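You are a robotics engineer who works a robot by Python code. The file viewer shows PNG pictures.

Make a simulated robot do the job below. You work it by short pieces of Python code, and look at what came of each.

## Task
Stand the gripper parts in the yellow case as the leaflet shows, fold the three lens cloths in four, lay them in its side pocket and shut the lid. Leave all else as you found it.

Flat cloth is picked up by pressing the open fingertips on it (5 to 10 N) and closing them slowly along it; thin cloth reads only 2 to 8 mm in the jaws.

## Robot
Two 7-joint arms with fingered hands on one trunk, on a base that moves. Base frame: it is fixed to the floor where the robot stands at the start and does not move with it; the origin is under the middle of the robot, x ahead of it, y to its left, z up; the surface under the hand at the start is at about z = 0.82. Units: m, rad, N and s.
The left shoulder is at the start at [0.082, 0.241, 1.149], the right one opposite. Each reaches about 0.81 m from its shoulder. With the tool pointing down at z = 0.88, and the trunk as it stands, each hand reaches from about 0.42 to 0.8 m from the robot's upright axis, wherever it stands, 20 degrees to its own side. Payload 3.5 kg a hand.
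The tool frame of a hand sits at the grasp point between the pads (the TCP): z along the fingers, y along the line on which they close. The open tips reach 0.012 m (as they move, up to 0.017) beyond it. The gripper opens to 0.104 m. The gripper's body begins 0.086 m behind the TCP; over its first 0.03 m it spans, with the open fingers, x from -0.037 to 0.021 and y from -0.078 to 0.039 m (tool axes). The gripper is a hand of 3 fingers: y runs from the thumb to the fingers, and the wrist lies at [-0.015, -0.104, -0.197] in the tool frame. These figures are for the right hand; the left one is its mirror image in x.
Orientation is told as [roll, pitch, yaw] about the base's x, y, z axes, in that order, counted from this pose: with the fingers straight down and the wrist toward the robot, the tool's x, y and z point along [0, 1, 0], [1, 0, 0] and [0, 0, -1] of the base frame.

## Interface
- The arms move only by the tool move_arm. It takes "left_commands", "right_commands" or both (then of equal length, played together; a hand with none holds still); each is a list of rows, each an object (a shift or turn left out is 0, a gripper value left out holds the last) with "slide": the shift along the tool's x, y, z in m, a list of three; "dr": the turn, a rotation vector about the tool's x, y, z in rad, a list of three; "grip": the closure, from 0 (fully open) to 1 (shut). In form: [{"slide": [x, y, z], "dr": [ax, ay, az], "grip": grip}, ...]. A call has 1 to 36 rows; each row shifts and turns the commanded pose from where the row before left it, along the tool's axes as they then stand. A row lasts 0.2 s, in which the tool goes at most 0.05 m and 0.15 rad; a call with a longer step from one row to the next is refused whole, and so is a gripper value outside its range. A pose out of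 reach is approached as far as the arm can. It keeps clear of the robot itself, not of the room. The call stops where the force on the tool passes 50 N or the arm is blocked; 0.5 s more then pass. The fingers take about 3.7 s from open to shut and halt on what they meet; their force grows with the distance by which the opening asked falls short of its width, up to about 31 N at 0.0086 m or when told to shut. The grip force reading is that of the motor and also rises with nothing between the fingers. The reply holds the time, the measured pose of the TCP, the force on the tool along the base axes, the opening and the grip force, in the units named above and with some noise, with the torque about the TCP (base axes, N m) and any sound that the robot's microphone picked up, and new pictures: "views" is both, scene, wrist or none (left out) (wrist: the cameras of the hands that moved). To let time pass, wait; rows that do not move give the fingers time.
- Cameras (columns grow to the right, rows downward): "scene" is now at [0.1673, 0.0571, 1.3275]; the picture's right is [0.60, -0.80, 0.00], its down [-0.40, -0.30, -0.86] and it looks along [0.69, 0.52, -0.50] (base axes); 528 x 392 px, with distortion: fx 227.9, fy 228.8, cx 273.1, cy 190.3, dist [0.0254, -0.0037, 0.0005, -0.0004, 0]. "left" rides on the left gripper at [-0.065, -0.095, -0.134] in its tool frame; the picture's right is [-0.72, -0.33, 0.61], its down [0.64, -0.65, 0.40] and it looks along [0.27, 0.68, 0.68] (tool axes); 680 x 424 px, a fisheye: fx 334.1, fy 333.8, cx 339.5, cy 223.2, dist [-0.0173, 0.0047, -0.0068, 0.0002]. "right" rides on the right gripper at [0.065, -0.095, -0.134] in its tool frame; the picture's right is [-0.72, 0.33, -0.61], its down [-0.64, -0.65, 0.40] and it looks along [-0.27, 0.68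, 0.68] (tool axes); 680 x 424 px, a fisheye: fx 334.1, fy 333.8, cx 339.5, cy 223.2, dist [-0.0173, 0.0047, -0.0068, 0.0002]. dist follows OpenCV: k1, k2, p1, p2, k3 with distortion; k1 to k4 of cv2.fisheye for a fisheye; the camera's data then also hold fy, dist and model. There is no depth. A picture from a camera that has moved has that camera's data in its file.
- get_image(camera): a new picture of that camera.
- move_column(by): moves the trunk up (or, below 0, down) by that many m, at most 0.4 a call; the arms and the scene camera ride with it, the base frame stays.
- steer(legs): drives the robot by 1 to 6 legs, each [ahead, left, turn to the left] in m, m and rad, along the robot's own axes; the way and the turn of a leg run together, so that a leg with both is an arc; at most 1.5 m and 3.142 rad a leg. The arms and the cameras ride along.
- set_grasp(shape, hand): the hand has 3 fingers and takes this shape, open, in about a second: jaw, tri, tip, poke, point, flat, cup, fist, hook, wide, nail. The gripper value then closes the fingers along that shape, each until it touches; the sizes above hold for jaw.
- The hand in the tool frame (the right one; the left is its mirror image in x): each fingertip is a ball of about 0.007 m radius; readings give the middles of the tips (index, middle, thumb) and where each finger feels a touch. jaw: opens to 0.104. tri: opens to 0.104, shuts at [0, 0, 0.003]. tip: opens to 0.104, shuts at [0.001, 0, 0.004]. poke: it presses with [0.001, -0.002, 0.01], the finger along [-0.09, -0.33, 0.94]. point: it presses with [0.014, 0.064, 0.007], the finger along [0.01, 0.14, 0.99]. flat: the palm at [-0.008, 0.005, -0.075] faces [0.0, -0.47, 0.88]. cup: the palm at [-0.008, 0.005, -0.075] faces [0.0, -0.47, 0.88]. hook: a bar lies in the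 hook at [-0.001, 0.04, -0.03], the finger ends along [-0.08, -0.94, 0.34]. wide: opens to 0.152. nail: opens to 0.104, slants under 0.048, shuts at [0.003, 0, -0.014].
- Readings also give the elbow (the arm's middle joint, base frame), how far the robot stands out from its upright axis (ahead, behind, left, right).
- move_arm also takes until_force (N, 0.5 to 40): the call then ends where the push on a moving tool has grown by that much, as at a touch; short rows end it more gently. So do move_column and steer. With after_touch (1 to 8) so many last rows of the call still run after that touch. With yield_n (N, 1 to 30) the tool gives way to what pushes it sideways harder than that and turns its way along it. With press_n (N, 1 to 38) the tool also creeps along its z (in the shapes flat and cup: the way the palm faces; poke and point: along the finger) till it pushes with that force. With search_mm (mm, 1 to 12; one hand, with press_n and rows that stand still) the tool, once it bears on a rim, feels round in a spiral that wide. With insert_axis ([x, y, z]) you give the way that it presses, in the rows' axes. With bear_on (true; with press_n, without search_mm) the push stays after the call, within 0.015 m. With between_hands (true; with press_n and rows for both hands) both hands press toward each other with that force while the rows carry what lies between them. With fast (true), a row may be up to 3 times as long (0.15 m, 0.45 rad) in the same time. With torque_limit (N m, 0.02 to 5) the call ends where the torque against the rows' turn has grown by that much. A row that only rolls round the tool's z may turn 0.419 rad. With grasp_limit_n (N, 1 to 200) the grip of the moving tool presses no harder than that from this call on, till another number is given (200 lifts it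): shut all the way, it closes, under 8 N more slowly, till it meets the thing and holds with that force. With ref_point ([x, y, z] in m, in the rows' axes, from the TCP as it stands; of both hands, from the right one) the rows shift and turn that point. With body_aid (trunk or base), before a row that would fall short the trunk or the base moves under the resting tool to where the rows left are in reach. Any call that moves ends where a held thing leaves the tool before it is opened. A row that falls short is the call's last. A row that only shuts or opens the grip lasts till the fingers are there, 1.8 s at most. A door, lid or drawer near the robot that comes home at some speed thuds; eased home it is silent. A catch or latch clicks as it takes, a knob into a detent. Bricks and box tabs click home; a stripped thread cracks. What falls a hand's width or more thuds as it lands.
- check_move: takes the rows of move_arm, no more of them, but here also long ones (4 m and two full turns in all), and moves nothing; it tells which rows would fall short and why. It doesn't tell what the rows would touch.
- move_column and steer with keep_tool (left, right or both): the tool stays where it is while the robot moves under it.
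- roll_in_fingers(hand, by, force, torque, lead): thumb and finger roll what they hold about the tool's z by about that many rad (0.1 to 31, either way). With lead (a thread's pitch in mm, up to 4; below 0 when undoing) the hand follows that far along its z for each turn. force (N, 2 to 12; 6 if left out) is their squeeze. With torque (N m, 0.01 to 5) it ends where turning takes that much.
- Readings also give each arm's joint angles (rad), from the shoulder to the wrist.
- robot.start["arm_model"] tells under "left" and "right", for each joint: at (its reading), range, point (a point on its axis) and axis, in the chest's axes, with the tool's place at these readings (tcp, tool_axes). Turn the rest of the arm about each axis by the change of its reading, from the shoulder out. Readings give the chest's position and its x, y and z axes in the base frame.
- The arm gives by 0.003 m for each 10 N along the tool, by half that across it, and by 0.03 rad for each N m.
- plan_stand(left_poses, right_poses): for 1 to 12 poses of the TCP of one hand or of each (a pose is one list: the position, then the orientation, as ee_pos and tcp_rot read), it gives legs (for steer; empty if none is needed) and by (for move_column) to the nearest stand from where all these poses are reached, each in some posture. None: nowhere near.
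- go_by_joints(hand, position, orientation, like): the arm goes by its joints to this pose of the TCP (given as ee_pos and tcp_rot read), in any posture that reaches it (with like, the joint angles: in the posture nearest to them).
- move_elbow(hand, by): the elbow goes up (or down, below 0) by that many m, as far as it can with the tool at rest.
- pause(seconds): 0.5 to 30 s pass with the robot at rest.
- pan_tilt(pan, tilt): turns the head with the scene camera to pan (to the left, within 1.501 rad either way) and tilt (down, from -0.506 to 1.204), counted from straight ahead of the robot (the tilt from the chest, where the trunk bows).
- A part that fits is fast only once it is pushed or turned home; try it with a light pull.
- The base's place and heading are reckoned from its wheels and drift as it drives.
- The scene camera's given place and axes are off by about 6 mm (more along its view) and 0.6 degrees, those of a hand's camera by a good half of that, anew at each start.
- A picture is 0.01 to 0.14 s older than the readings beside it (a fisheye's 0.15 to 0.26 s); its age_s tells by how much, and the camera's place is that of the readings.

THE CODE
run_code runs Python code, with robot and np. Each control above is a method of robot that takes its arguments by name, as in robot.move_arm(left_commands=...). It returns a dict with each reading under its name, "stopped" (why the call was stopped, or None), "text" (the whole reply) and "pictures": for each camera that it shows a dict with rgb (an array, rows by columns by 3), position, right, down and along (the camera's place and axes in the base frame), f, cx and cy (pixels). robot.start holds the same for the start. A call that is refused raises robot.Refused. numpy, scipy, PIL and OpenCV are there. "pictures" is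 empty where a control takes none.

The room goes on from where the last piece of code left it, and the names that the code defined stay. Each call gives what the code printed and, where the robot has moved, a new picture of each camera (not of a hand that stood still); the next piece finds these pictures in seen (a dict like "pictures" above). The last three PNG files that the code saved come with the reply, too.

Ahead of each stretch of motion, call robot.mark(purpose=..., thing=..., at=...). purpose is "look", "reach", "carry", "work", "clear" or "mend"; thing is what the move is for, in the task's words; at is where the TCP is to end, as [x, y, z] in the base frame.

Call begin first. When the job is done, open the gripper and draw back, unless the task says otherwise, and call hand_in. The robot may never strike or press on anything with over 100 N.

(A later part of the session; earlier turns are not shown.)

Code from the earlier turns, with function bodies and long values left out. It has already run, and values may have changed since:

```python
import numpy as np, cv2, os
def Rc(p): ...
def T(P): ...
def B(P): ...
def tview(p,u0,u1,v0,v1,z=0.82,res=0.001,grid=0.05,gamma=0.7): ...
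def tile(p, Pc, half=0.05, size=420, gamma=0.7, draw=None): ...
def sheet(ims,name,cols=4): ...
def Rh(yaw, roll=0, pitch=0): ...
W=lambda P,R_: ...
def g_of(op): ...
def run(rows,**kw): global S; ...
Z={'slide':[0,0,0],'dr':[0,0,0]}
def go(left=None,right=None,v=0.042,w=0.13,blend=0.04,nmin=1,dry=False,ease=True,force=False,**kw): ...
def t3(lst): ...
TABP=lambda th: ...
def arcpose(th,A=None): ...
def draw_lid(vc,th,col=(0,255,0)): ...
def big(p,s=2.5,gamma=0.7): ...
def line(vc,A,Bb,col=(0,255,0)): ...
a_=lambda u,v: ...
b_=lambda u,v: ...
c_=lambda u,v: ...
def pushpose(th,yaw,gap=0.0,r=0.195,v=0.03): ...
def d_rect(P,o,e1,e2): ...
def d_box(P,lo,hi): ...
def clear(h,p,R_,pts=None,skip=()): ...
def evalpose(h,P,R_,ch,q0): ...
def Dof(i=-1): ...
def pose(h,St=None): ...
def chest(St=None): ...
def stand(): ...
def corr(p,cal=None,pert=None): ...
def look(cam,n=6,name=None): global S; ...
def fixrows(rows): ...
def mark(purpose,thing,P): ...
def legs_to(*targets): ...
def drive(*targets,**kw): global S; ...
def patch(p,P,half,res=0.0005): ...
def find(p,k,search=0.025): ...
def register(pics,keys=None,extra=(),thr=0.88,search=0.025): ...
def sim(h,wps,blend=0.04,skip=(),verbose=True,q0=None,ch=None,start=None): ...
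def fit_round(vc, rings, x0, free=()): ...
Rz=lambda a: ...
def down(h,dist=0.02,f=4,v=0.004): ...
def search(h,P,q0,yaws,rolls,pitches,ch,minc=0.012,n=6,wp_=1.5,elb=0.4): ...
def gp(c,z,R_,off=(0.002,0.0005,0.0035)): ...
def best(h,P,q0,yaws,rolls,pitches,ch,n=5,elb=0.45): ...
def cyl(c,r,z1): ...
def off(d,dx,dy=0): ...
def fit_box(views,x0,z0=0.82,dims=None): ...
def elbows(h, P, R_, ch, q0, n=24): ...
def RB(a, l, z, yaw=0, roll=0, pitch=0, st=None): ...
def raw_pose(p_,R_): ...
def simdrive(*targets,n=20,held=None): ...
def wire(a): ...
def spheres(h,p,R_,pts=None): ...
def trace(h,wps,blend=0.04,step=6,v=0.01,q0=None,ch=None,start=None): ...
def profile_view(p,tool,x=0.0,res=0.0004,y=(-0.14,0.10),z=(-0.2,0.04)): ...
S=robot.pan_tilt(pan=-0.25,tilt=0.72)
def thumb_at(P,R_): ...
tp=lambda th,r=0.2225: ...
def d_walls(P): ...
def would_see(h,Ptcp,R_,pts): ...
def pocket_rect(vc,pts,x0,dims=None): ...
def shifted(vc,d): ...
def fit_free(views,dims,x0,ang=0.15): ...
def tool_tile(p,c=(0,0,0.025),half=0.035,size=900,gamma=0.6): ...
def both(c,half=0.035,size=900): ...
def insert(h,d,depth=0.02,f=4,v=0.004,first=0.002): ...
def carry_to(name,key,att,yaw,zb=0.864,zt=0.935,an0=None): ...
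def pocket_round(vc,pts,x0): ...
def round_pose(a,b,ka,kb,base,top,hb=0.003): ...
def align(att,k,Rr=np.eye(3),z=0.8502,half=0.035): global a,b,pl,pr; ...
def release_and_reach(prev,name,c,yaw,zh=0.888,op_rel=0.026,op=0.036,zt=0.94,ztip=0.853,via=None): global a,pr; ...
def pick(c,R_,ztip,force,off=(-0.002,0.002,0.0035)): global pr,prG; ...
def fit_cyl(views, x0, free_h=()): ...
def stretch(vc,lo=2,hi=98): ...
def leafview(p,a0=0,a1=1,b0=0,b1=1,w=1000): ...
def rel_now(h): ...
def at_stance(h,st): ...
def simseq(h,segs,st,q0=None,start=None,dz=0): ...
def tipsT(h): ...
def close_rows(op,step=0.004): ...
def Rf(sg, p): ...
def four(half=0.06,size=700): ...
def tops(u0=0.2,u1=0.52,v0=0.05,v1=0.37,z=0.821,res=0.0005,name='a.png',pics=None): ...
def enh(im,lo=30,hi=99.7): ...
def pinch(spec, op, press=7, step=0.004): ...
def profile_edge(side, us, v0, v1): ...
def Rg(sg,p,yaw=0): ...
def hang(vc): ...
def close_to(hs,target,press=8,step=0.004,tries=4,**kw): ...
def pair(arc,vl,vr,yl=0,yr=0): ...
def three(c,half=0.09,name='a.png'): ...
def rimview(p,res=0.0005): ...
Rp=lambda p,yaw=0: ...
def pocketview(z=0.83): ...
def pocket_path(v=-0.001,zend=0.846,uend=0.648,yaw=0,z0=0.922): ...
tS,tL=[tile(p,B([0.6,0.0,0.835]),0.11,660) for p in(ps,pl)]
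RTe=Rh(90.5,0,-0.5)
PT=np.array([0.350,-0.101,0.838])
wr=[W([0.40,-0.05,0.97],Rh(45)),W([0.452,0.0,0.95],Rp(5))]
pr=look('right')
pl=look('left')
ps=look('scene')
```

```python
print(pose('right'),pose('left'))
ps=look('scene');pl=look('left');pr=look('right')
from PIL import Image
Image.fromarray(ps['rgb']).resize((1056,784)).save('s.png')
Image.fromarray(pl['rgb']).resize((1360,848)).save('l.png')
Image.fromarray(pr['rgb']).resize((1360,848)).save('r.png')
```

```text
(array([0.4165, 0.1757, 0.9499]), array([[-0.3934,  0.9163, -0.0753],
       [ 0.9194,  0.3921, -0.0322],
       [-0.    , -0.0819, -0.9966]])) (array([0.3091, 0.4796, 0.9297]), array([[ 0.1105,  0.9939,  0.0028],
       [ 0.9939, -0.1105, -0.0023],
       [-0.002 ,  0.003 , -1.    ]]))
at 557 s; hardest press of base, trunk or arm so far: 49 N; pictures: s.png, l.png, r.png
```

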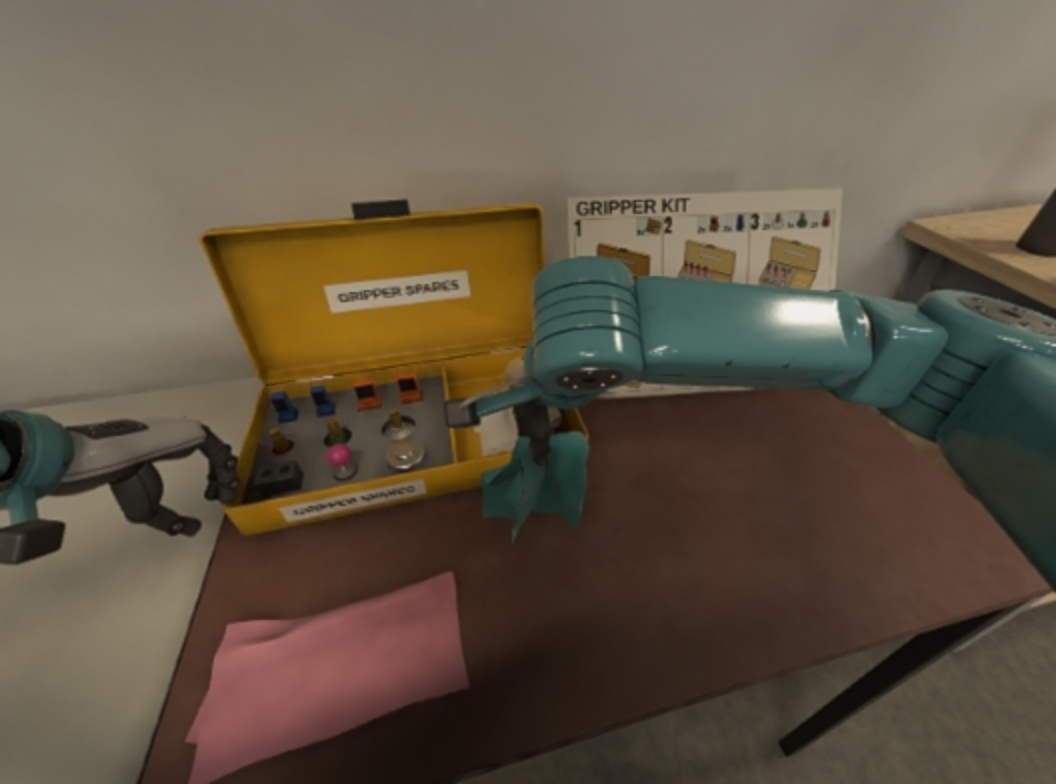

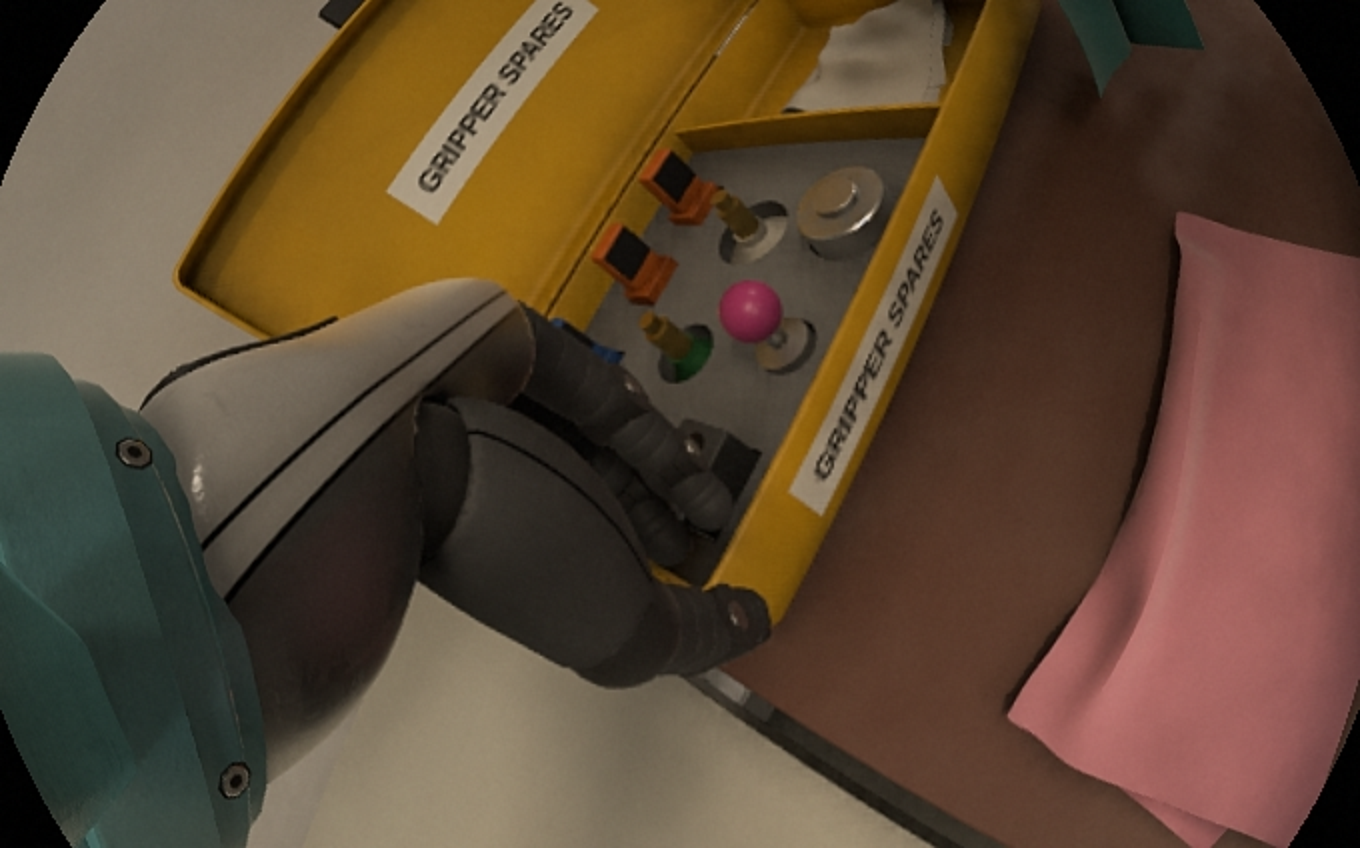

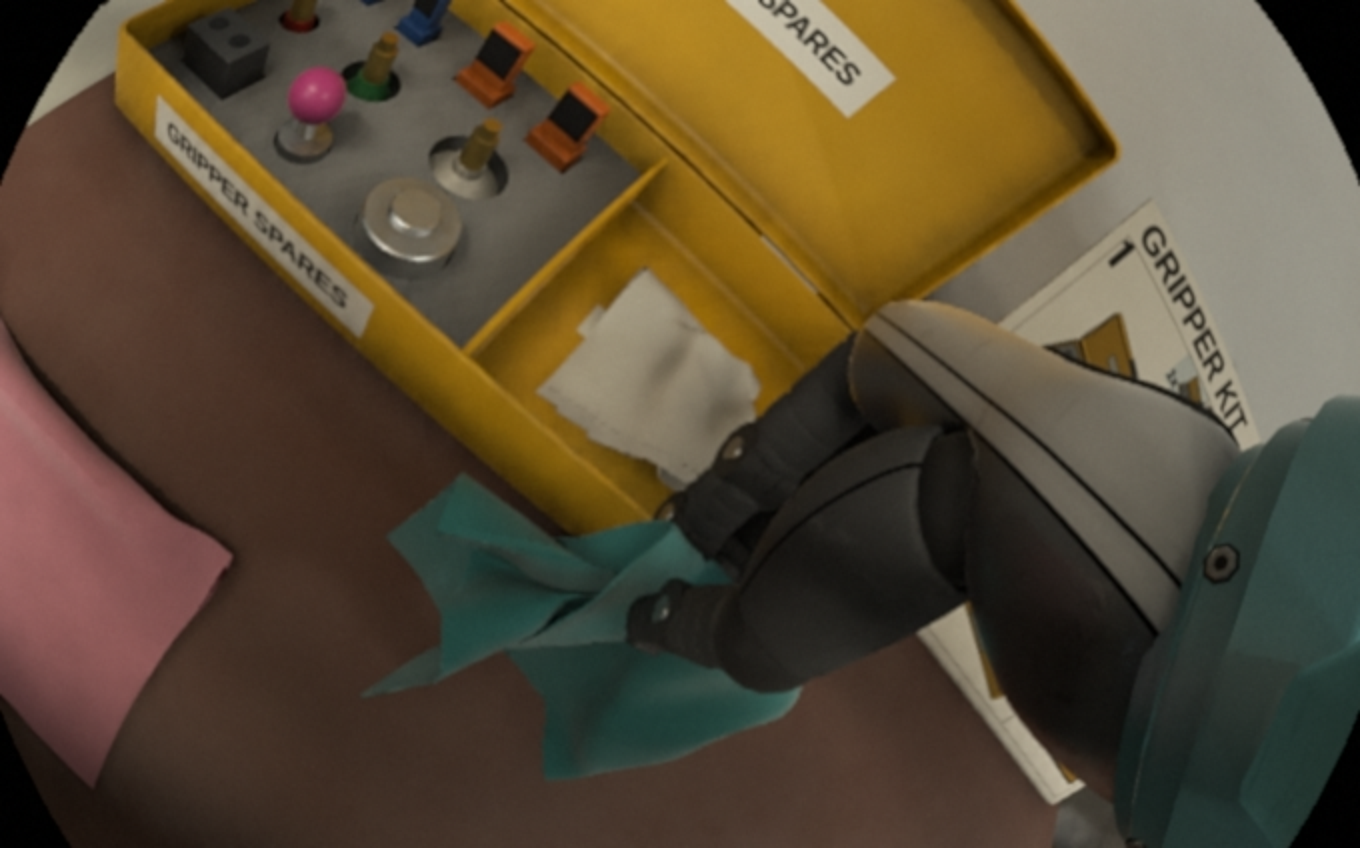

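```python
wps=pocket_path(v=-0.004,zend=0.862,uend=0.648,z0=0.932)
sim('right',wps,blend=0.012)
mark('carry','teal lens cloth',[0.648,-0.004,0.862])
go(right=dict(wps=wps),v=0.014,w=0.1,blend=0.012)
ps=look('scene');pl=look('left');pr=look('right')
pocketview()
```

```text
sim err 0.000 mg 0.36 [ 1.51  0.17 -1.38  0.87  0.97 -1.16  0.76] {'case': (0.028, 'thumb', [0.57, -0.0, 0.87]), 'table': (0.043, 'finger', [0.61, -0.0, 0.86]), 'lid': (0.029, 'finger', [0.65, -0.0, 0.86])}
check(18 rows): every row is in reach
t 561.0 stopped: None
right T [ 0.6474 -0.0043  0.8621] rpy [0.1 9.1 0. ] F [-0.3, 0.0, 0.4] op 0.0 gf 27.4 q [ 1.52  0.18 -1.37  0.91  0.97 -1.19  0.77]
  > right joints allow a turn about the tool's z of: [0.698, -0.698]
  > hardest press of base, trunk or arm so far: 49 N
  > stops so far: 1
at 562 s; hardest press of base, trunk or arm so far: 49 N; pictures: scene, right, b.png, a.png
```

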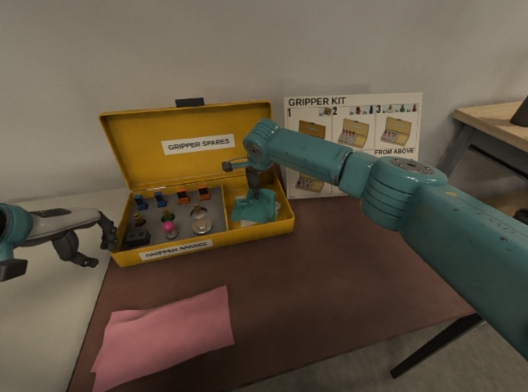

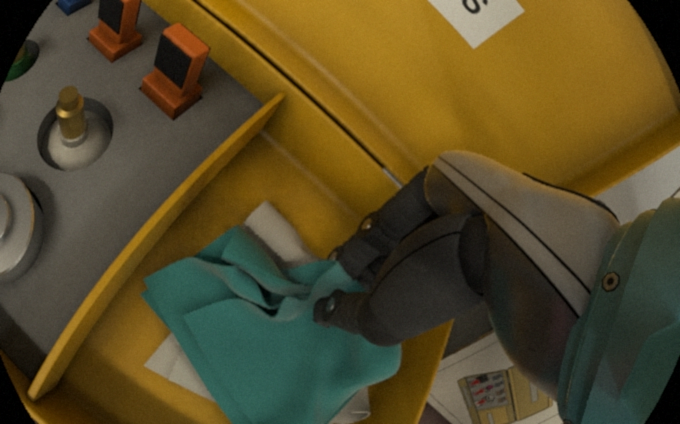

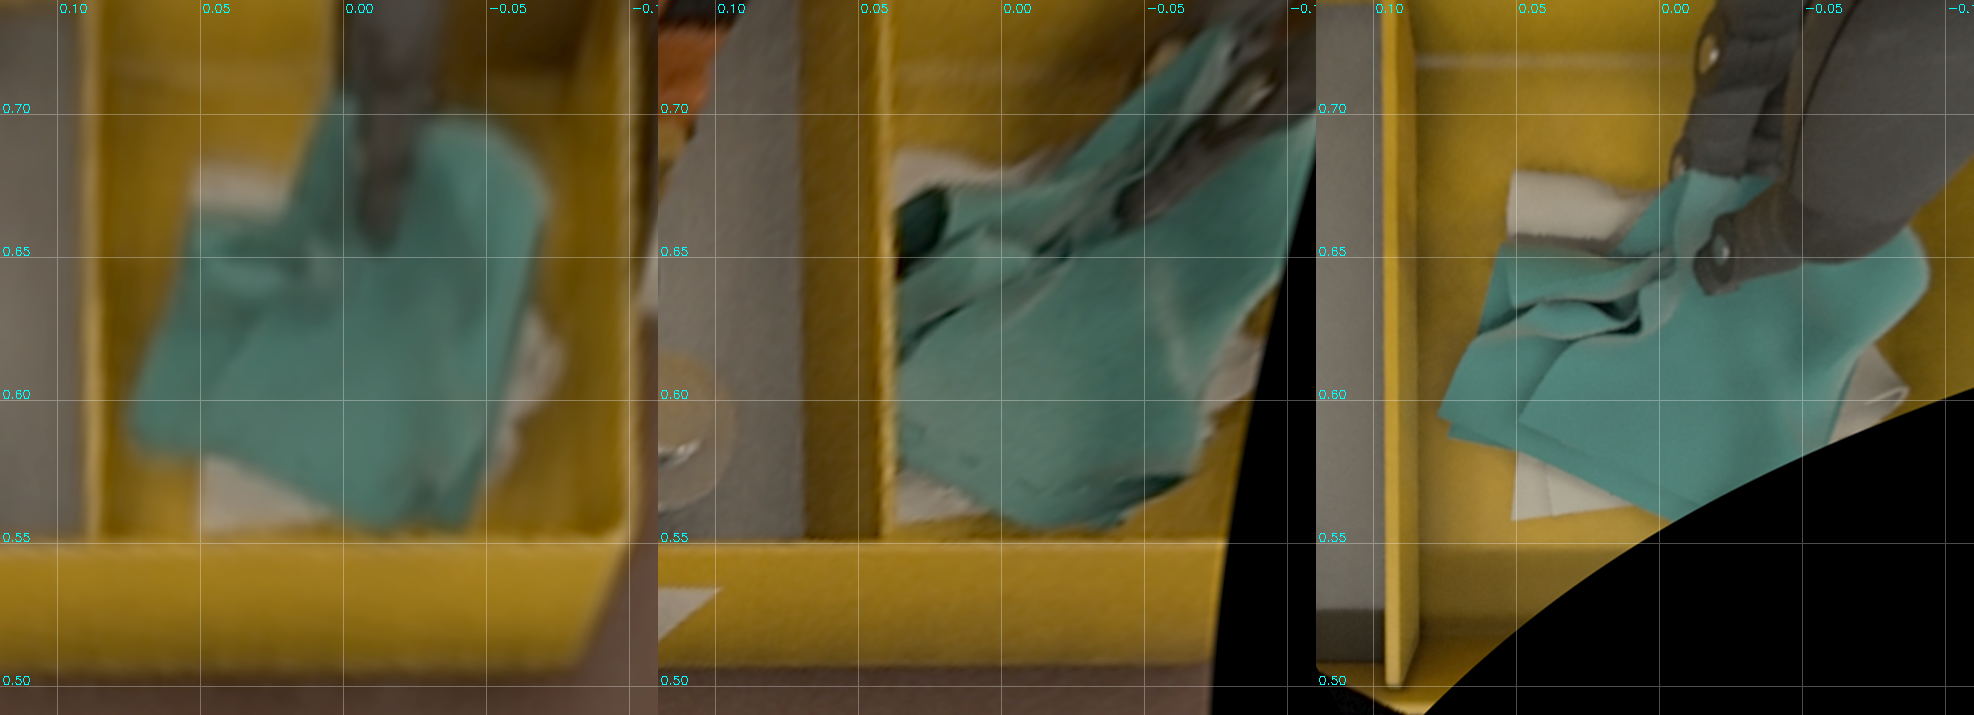

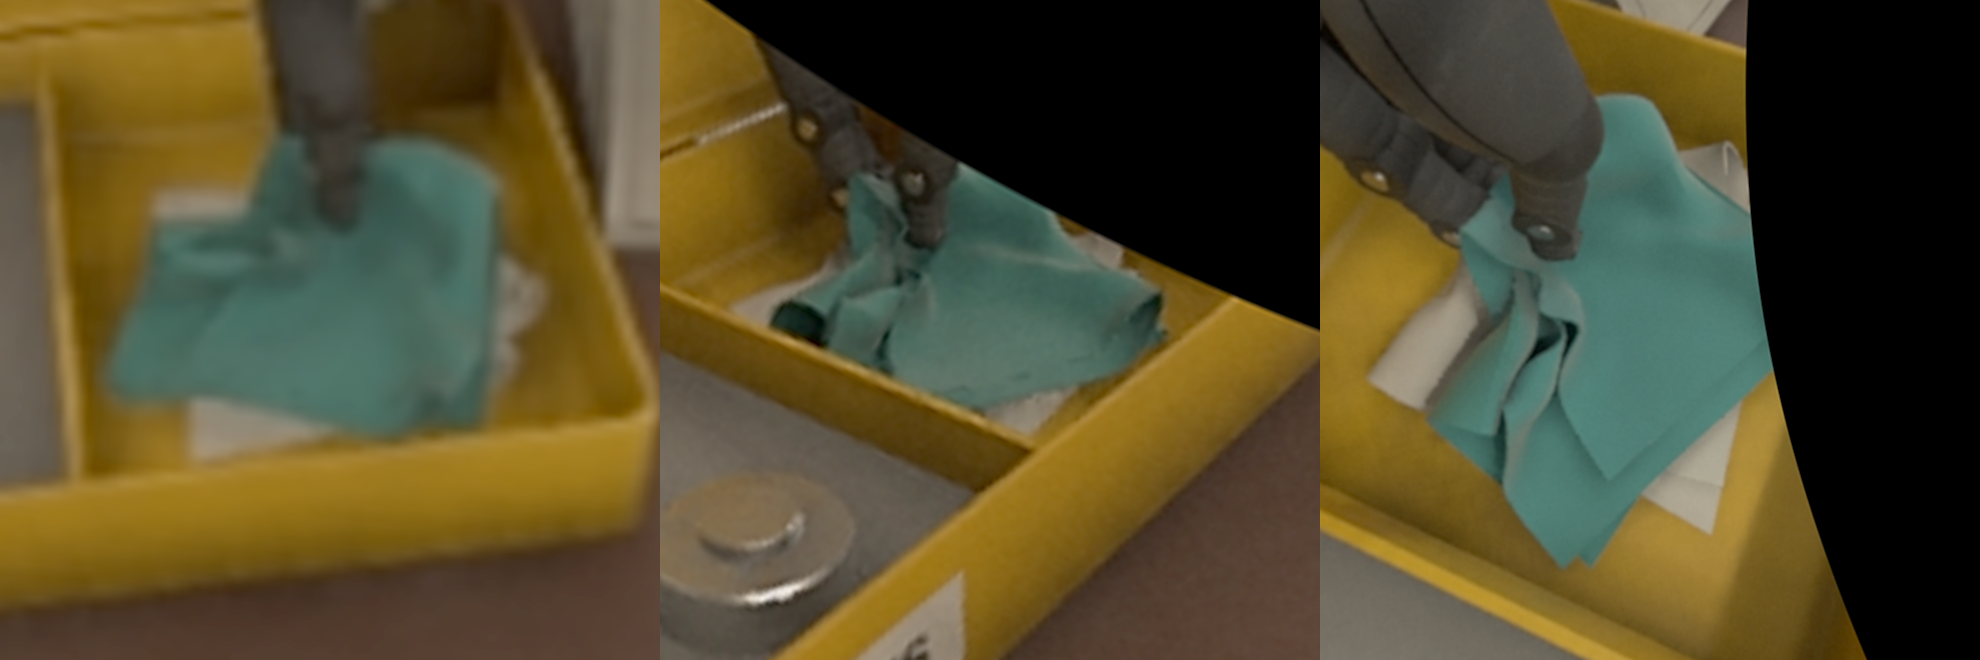

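```python
mark('clear','teal lens cloth',[0.635,-0.004,0.90])
go(right=dict(wps=[W([0.655,-0.004,0.858],Rp(8))]),v=0.004)
go(right=dict(wps=[W([0.655,-0.004,0.863],Rp(8))],grip=g_of(0.026)),nmin=5)
ps=look('scene');pl=look('left');pr=look('right')
pocketview()
```

```text
check(3 rows): every row is in reach
t 562.6 stopped: None
right T [ 0.655  -0.0043  0.8583] rpy [-0.1  8.3  0. ] F [-0.7, -0.3, 0.2] op 0.0 gf 27.9 q [ 1.52  0.16 -1.37  0.85  0.96 -1.16  0.75]
  > right joints allow a turn about the tool's z of: [0.524, -0.698]
  > hardest press of base, trunk or arm so far: 49 N
  > stops so far: 1
check(5 rows): every row is in reach
t 563.9 stopped: None
right T [ 0.655  -0.0042  0.8628] rpy [0.2 7.7 0. ] F [-0.4, 0.2, 0.1] op 0.0258 gf 0.0 q [ 1.52  0.18 -1.37  0.88  0.95 -1.16  0.76]
  > right joints allow a turn about the tool's z of: [0.524, -0.698]
  > hardest press of base, trunk or arm so far: 49 N
  > stops so far: 1
at 564 s; hardest press of base, trunk or arm so far: 49 N; pictures: scene, right, b.png, a.png
```

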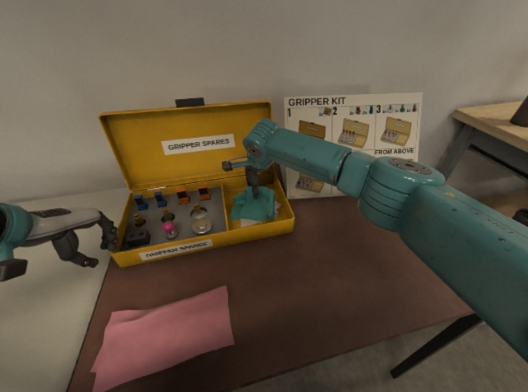

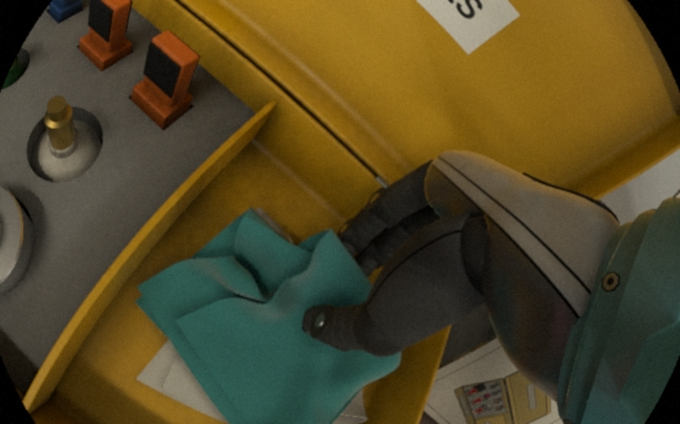

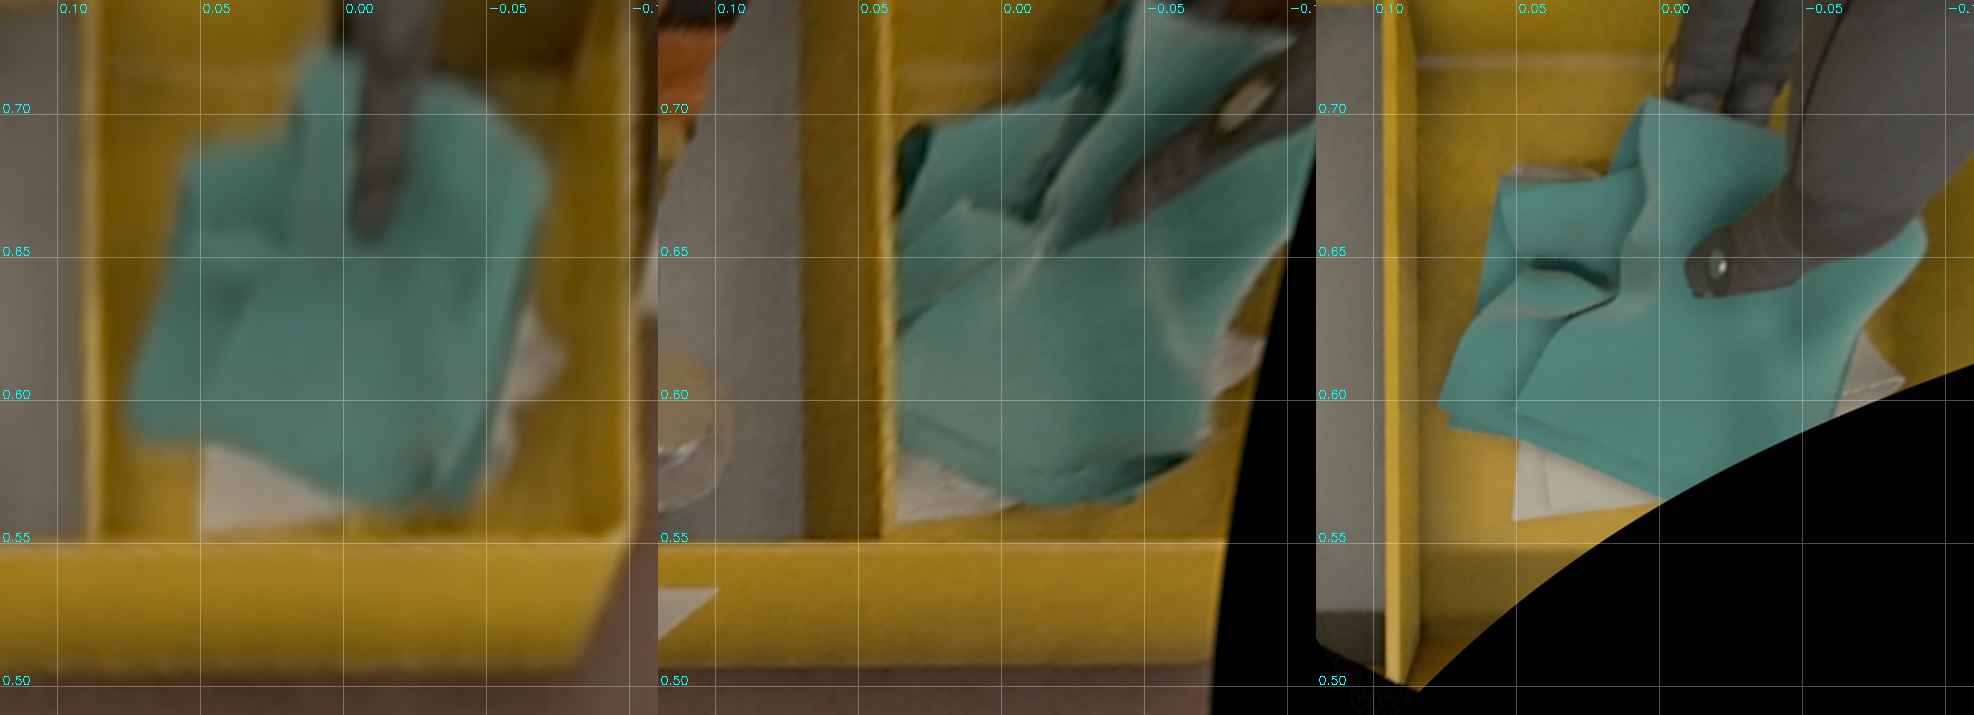

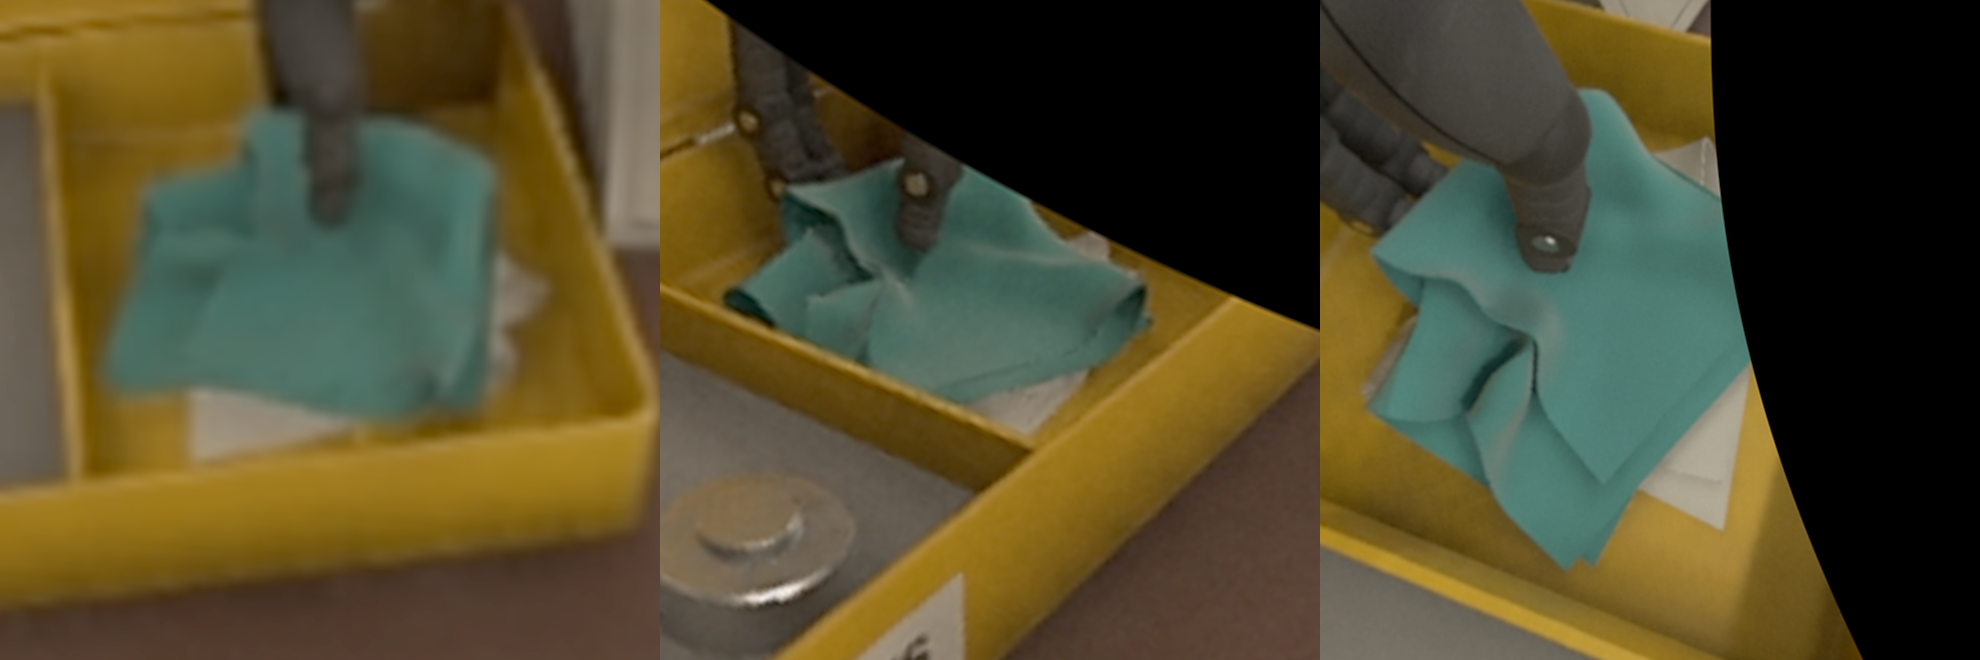

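```python
mark('clear','teal lens cloth',[0.645,-0.004,0.90])
go(right=dict(wps=[W([0.657,-0.004,0.885],Rp(7)),W([0.648,-0.008,0.902],Rp(3))],grip=g_of(0.012),gfrom=0.6),v=0.01,blend=0.008)
ps=look('scene');pl=look('left');pr=look('right')
pocketview()
```

```text
check(6 rows): every row is in reach
t 566.1 stopped: None
right T [ 0.6481 -0.0079  0.902 ] rpy [-0.3  3.3 -0.4] F [0.1, 0.2, 0.2] op 0.013 gf 0.0 q [ 1.55  0.27 -1.36  1.11  0.88 -1.23  0.88]
  > right joints allow a turn about the tool's z of: [0.873, -1.047]
  > hardest press of base, trunk or arm so far: 49 N
  > stops so far: 1
at 567 s; hardest press of base, trunk or arm so far: 49 N; pictures: scene, right, b.png, a.png
```

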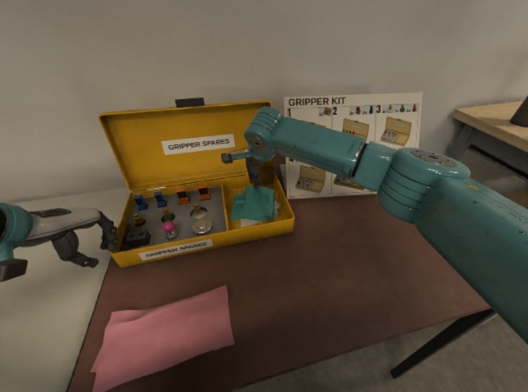

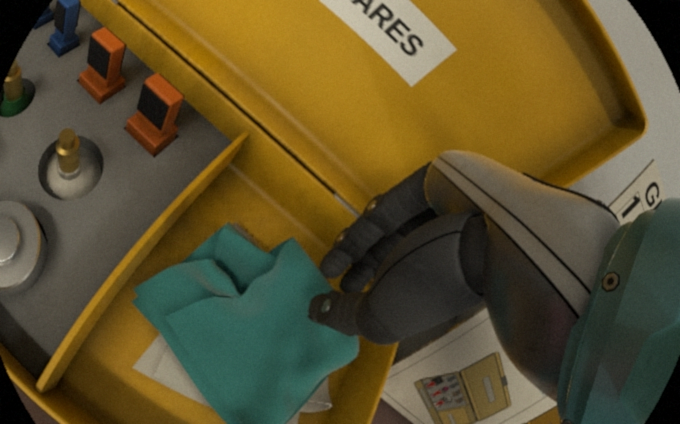

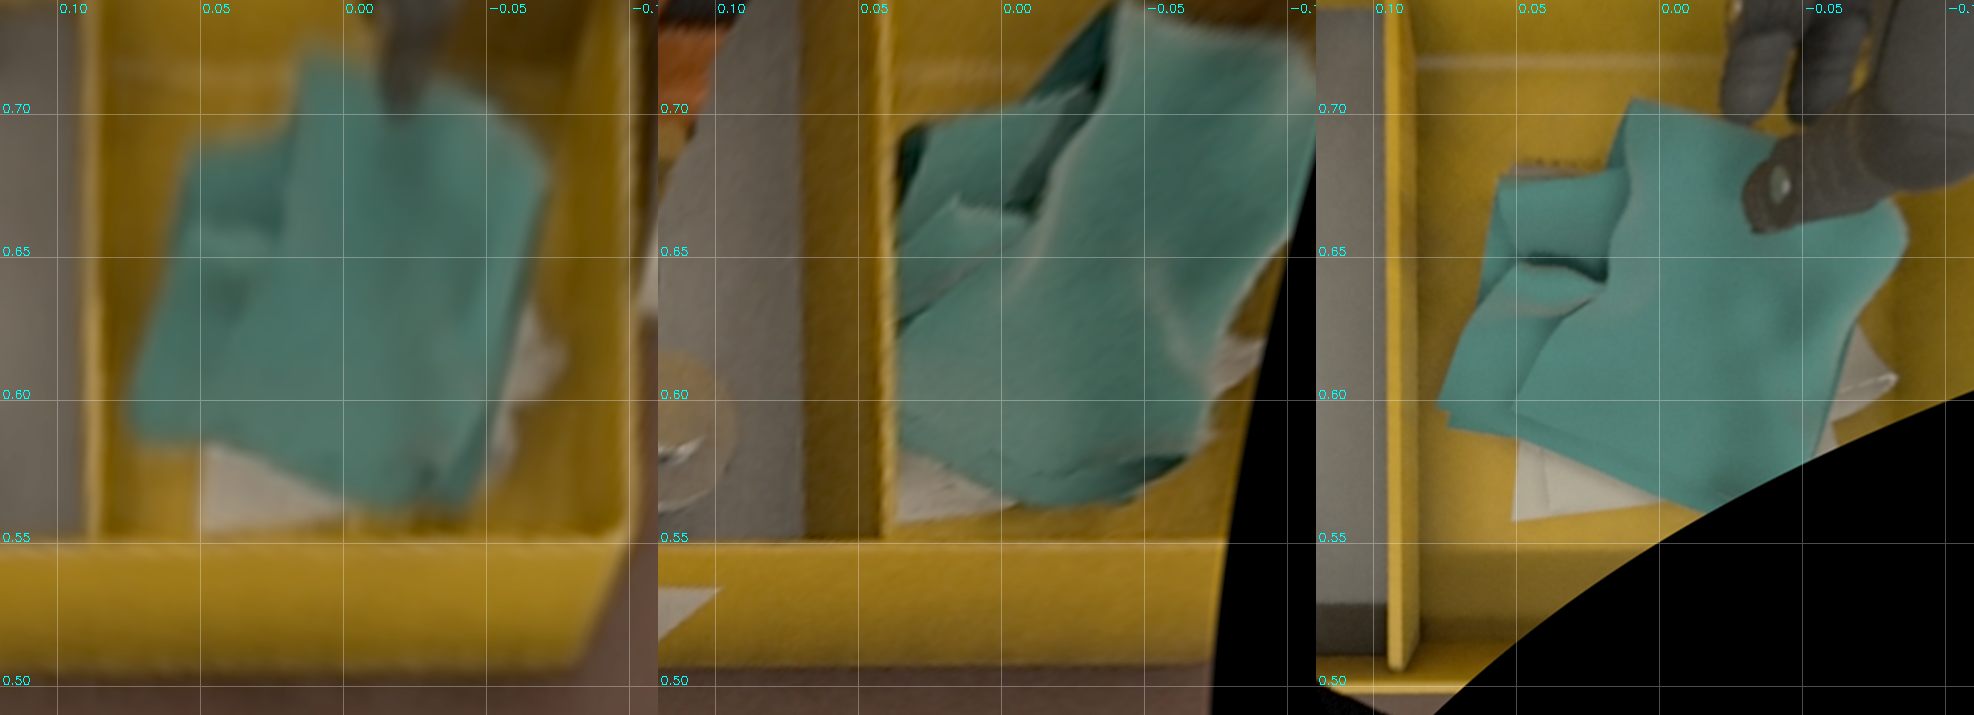

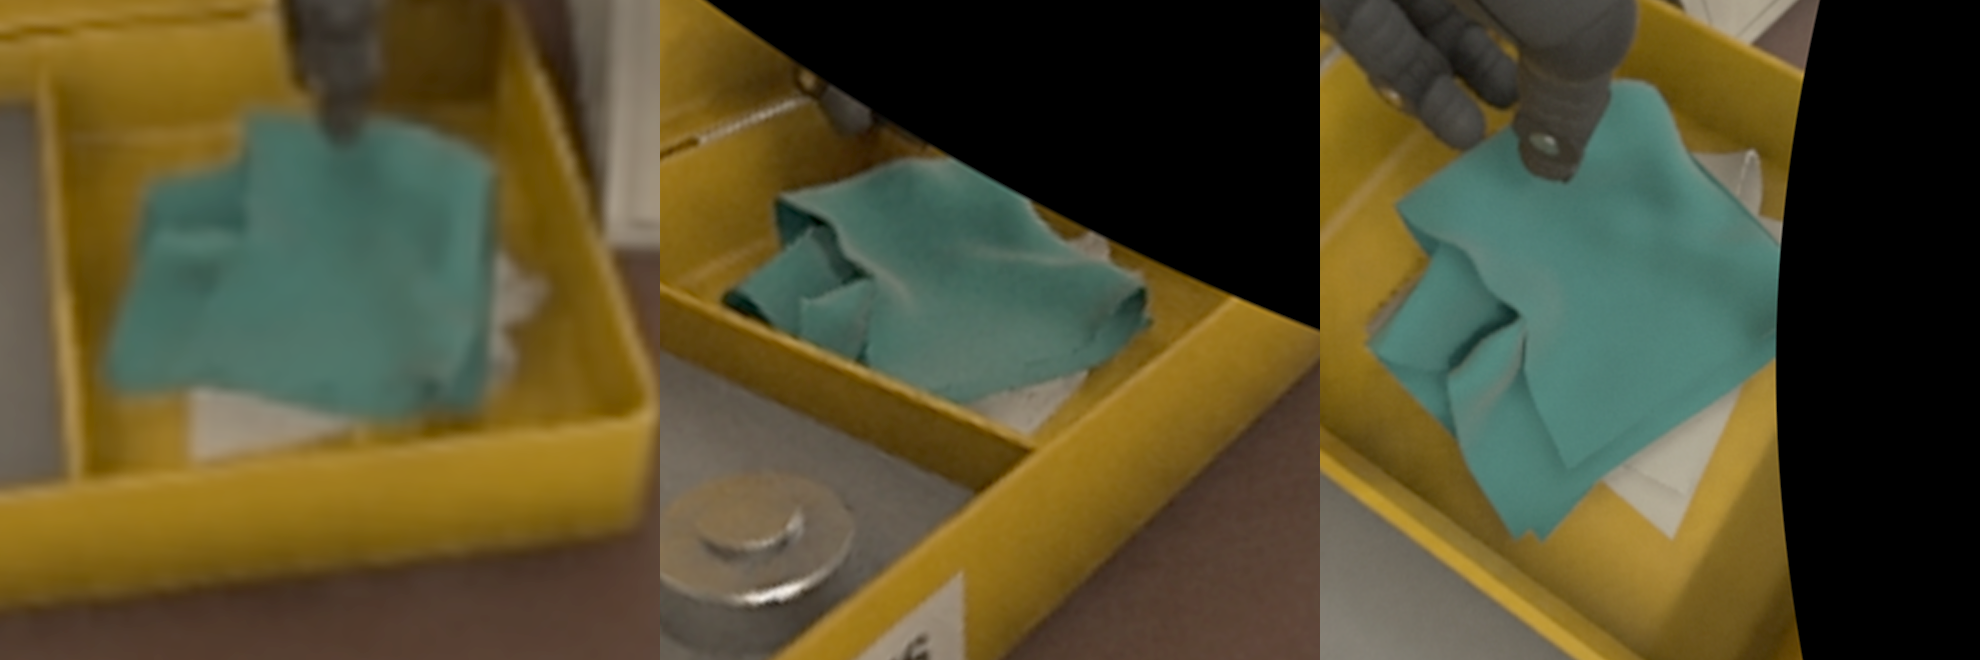

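```python
ims=[]
for z in (0.85,0.865):
    ims+= [tview(p,0.53,0.73,-0.11,0.10,z,0.00035) for p in(ps,pl,pr)]
sheet(ims,'b.png',3)
```

```text
at 567 s; hardest press of base, trunk or arm so far: 49 N; pictures: b.png
```

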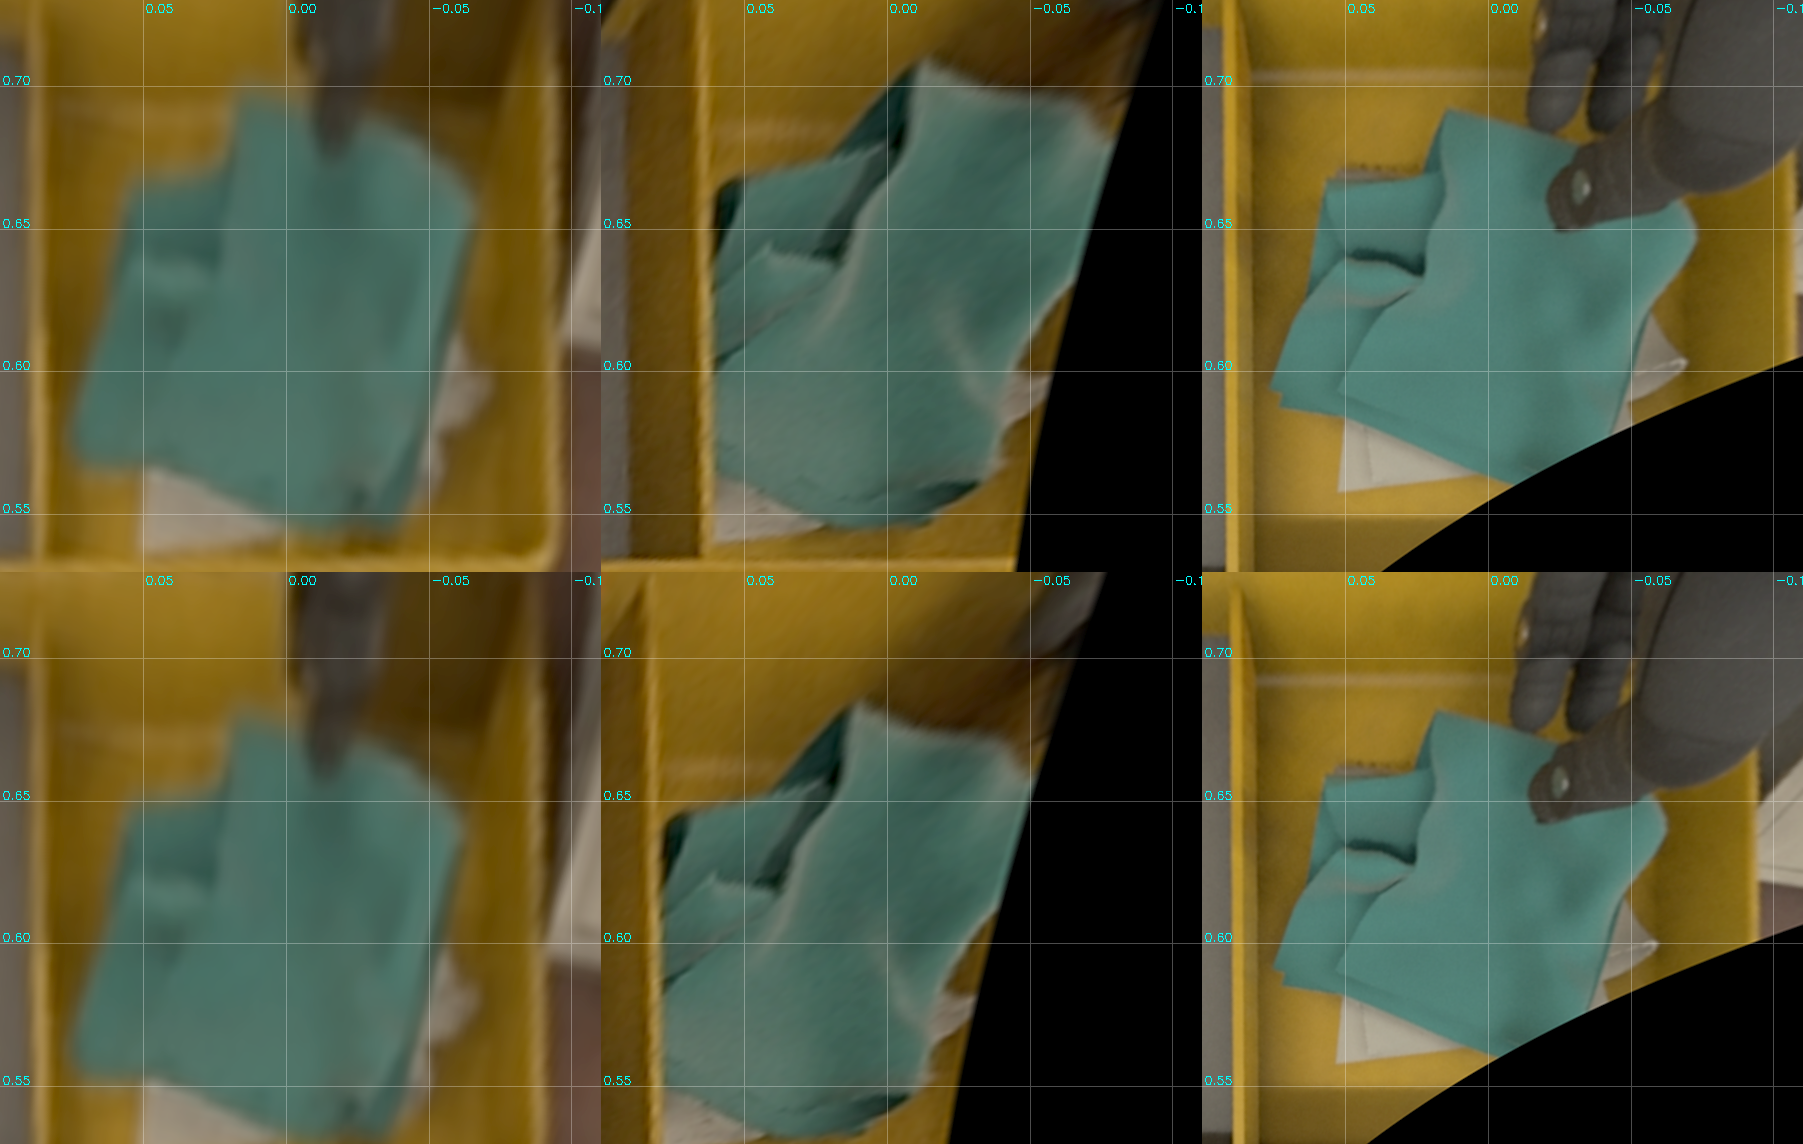

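```python
mark('work','teal lens cloth',[0.657,-0.006,0.84])
wps=[W([0.648,-0.010,0.882],Rp(-3)),W([0.657,-0.006,0.845],Rp(-5)),W([0.657,-0.006,0.834],Rp(-5))]
sim('right',wps,blend=0.005)
go(right=dict(wps=wps),v=0.005,blend=0.005,ease=False,until_force=4)
print(tipsT('right'))
ps=look('scene');pl=look('left');pr=look('right')
pocketview(0.84)
```

```text
sim err 0.000 mg 0.69 [ 1.42  0.29 -1.44  1.15  0.65 -1.03  1.05] {'case': (0.022, 'finger', [0.66, -0.01, 0.83]), 'table': (0.019, 'thumb', [0.66, -0.01, 0.83]), 'lid': (0.028, 'finger', [0.66, -0.01, 0.83])}
check(14 rows): every row is in reach
t 569.9 stopped: stopped in row 14 (right hand): the force on the tool changed by as much as was asked; the commanded pose now lies on the row's line, as far along as the tool got
right T [ 0.6561 -0.006   0.8448] rpy [ 0.1 -4.9  0. ] F [-0.5, -0.3, 1.6] op 0.0145 gf 0.0 q [ 1.44  0.3  -1.44  1.17  0.66 -1.05  1.05]
  > right joints allow a turn about the tool's z of: [1.047, -1.222]
  > hardest press of base, trunk or arm so far: 49 N
  > stops so far: 1
  > stopped in row 14 (right hand): the force on the tool changed by as much as was asked; the commanded pose now lies on the row's line, as far along as the tool got
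[[ 0.6699  0.0003  0.8415]
 [ 0.669  -0.0176  0.8418]
 [ 0.6423 -0.0063  0.8411]]
at 571 s; hardest press of base, trunk or arm so far: 49 N; pictures: scene, right, b.png, a.png
```

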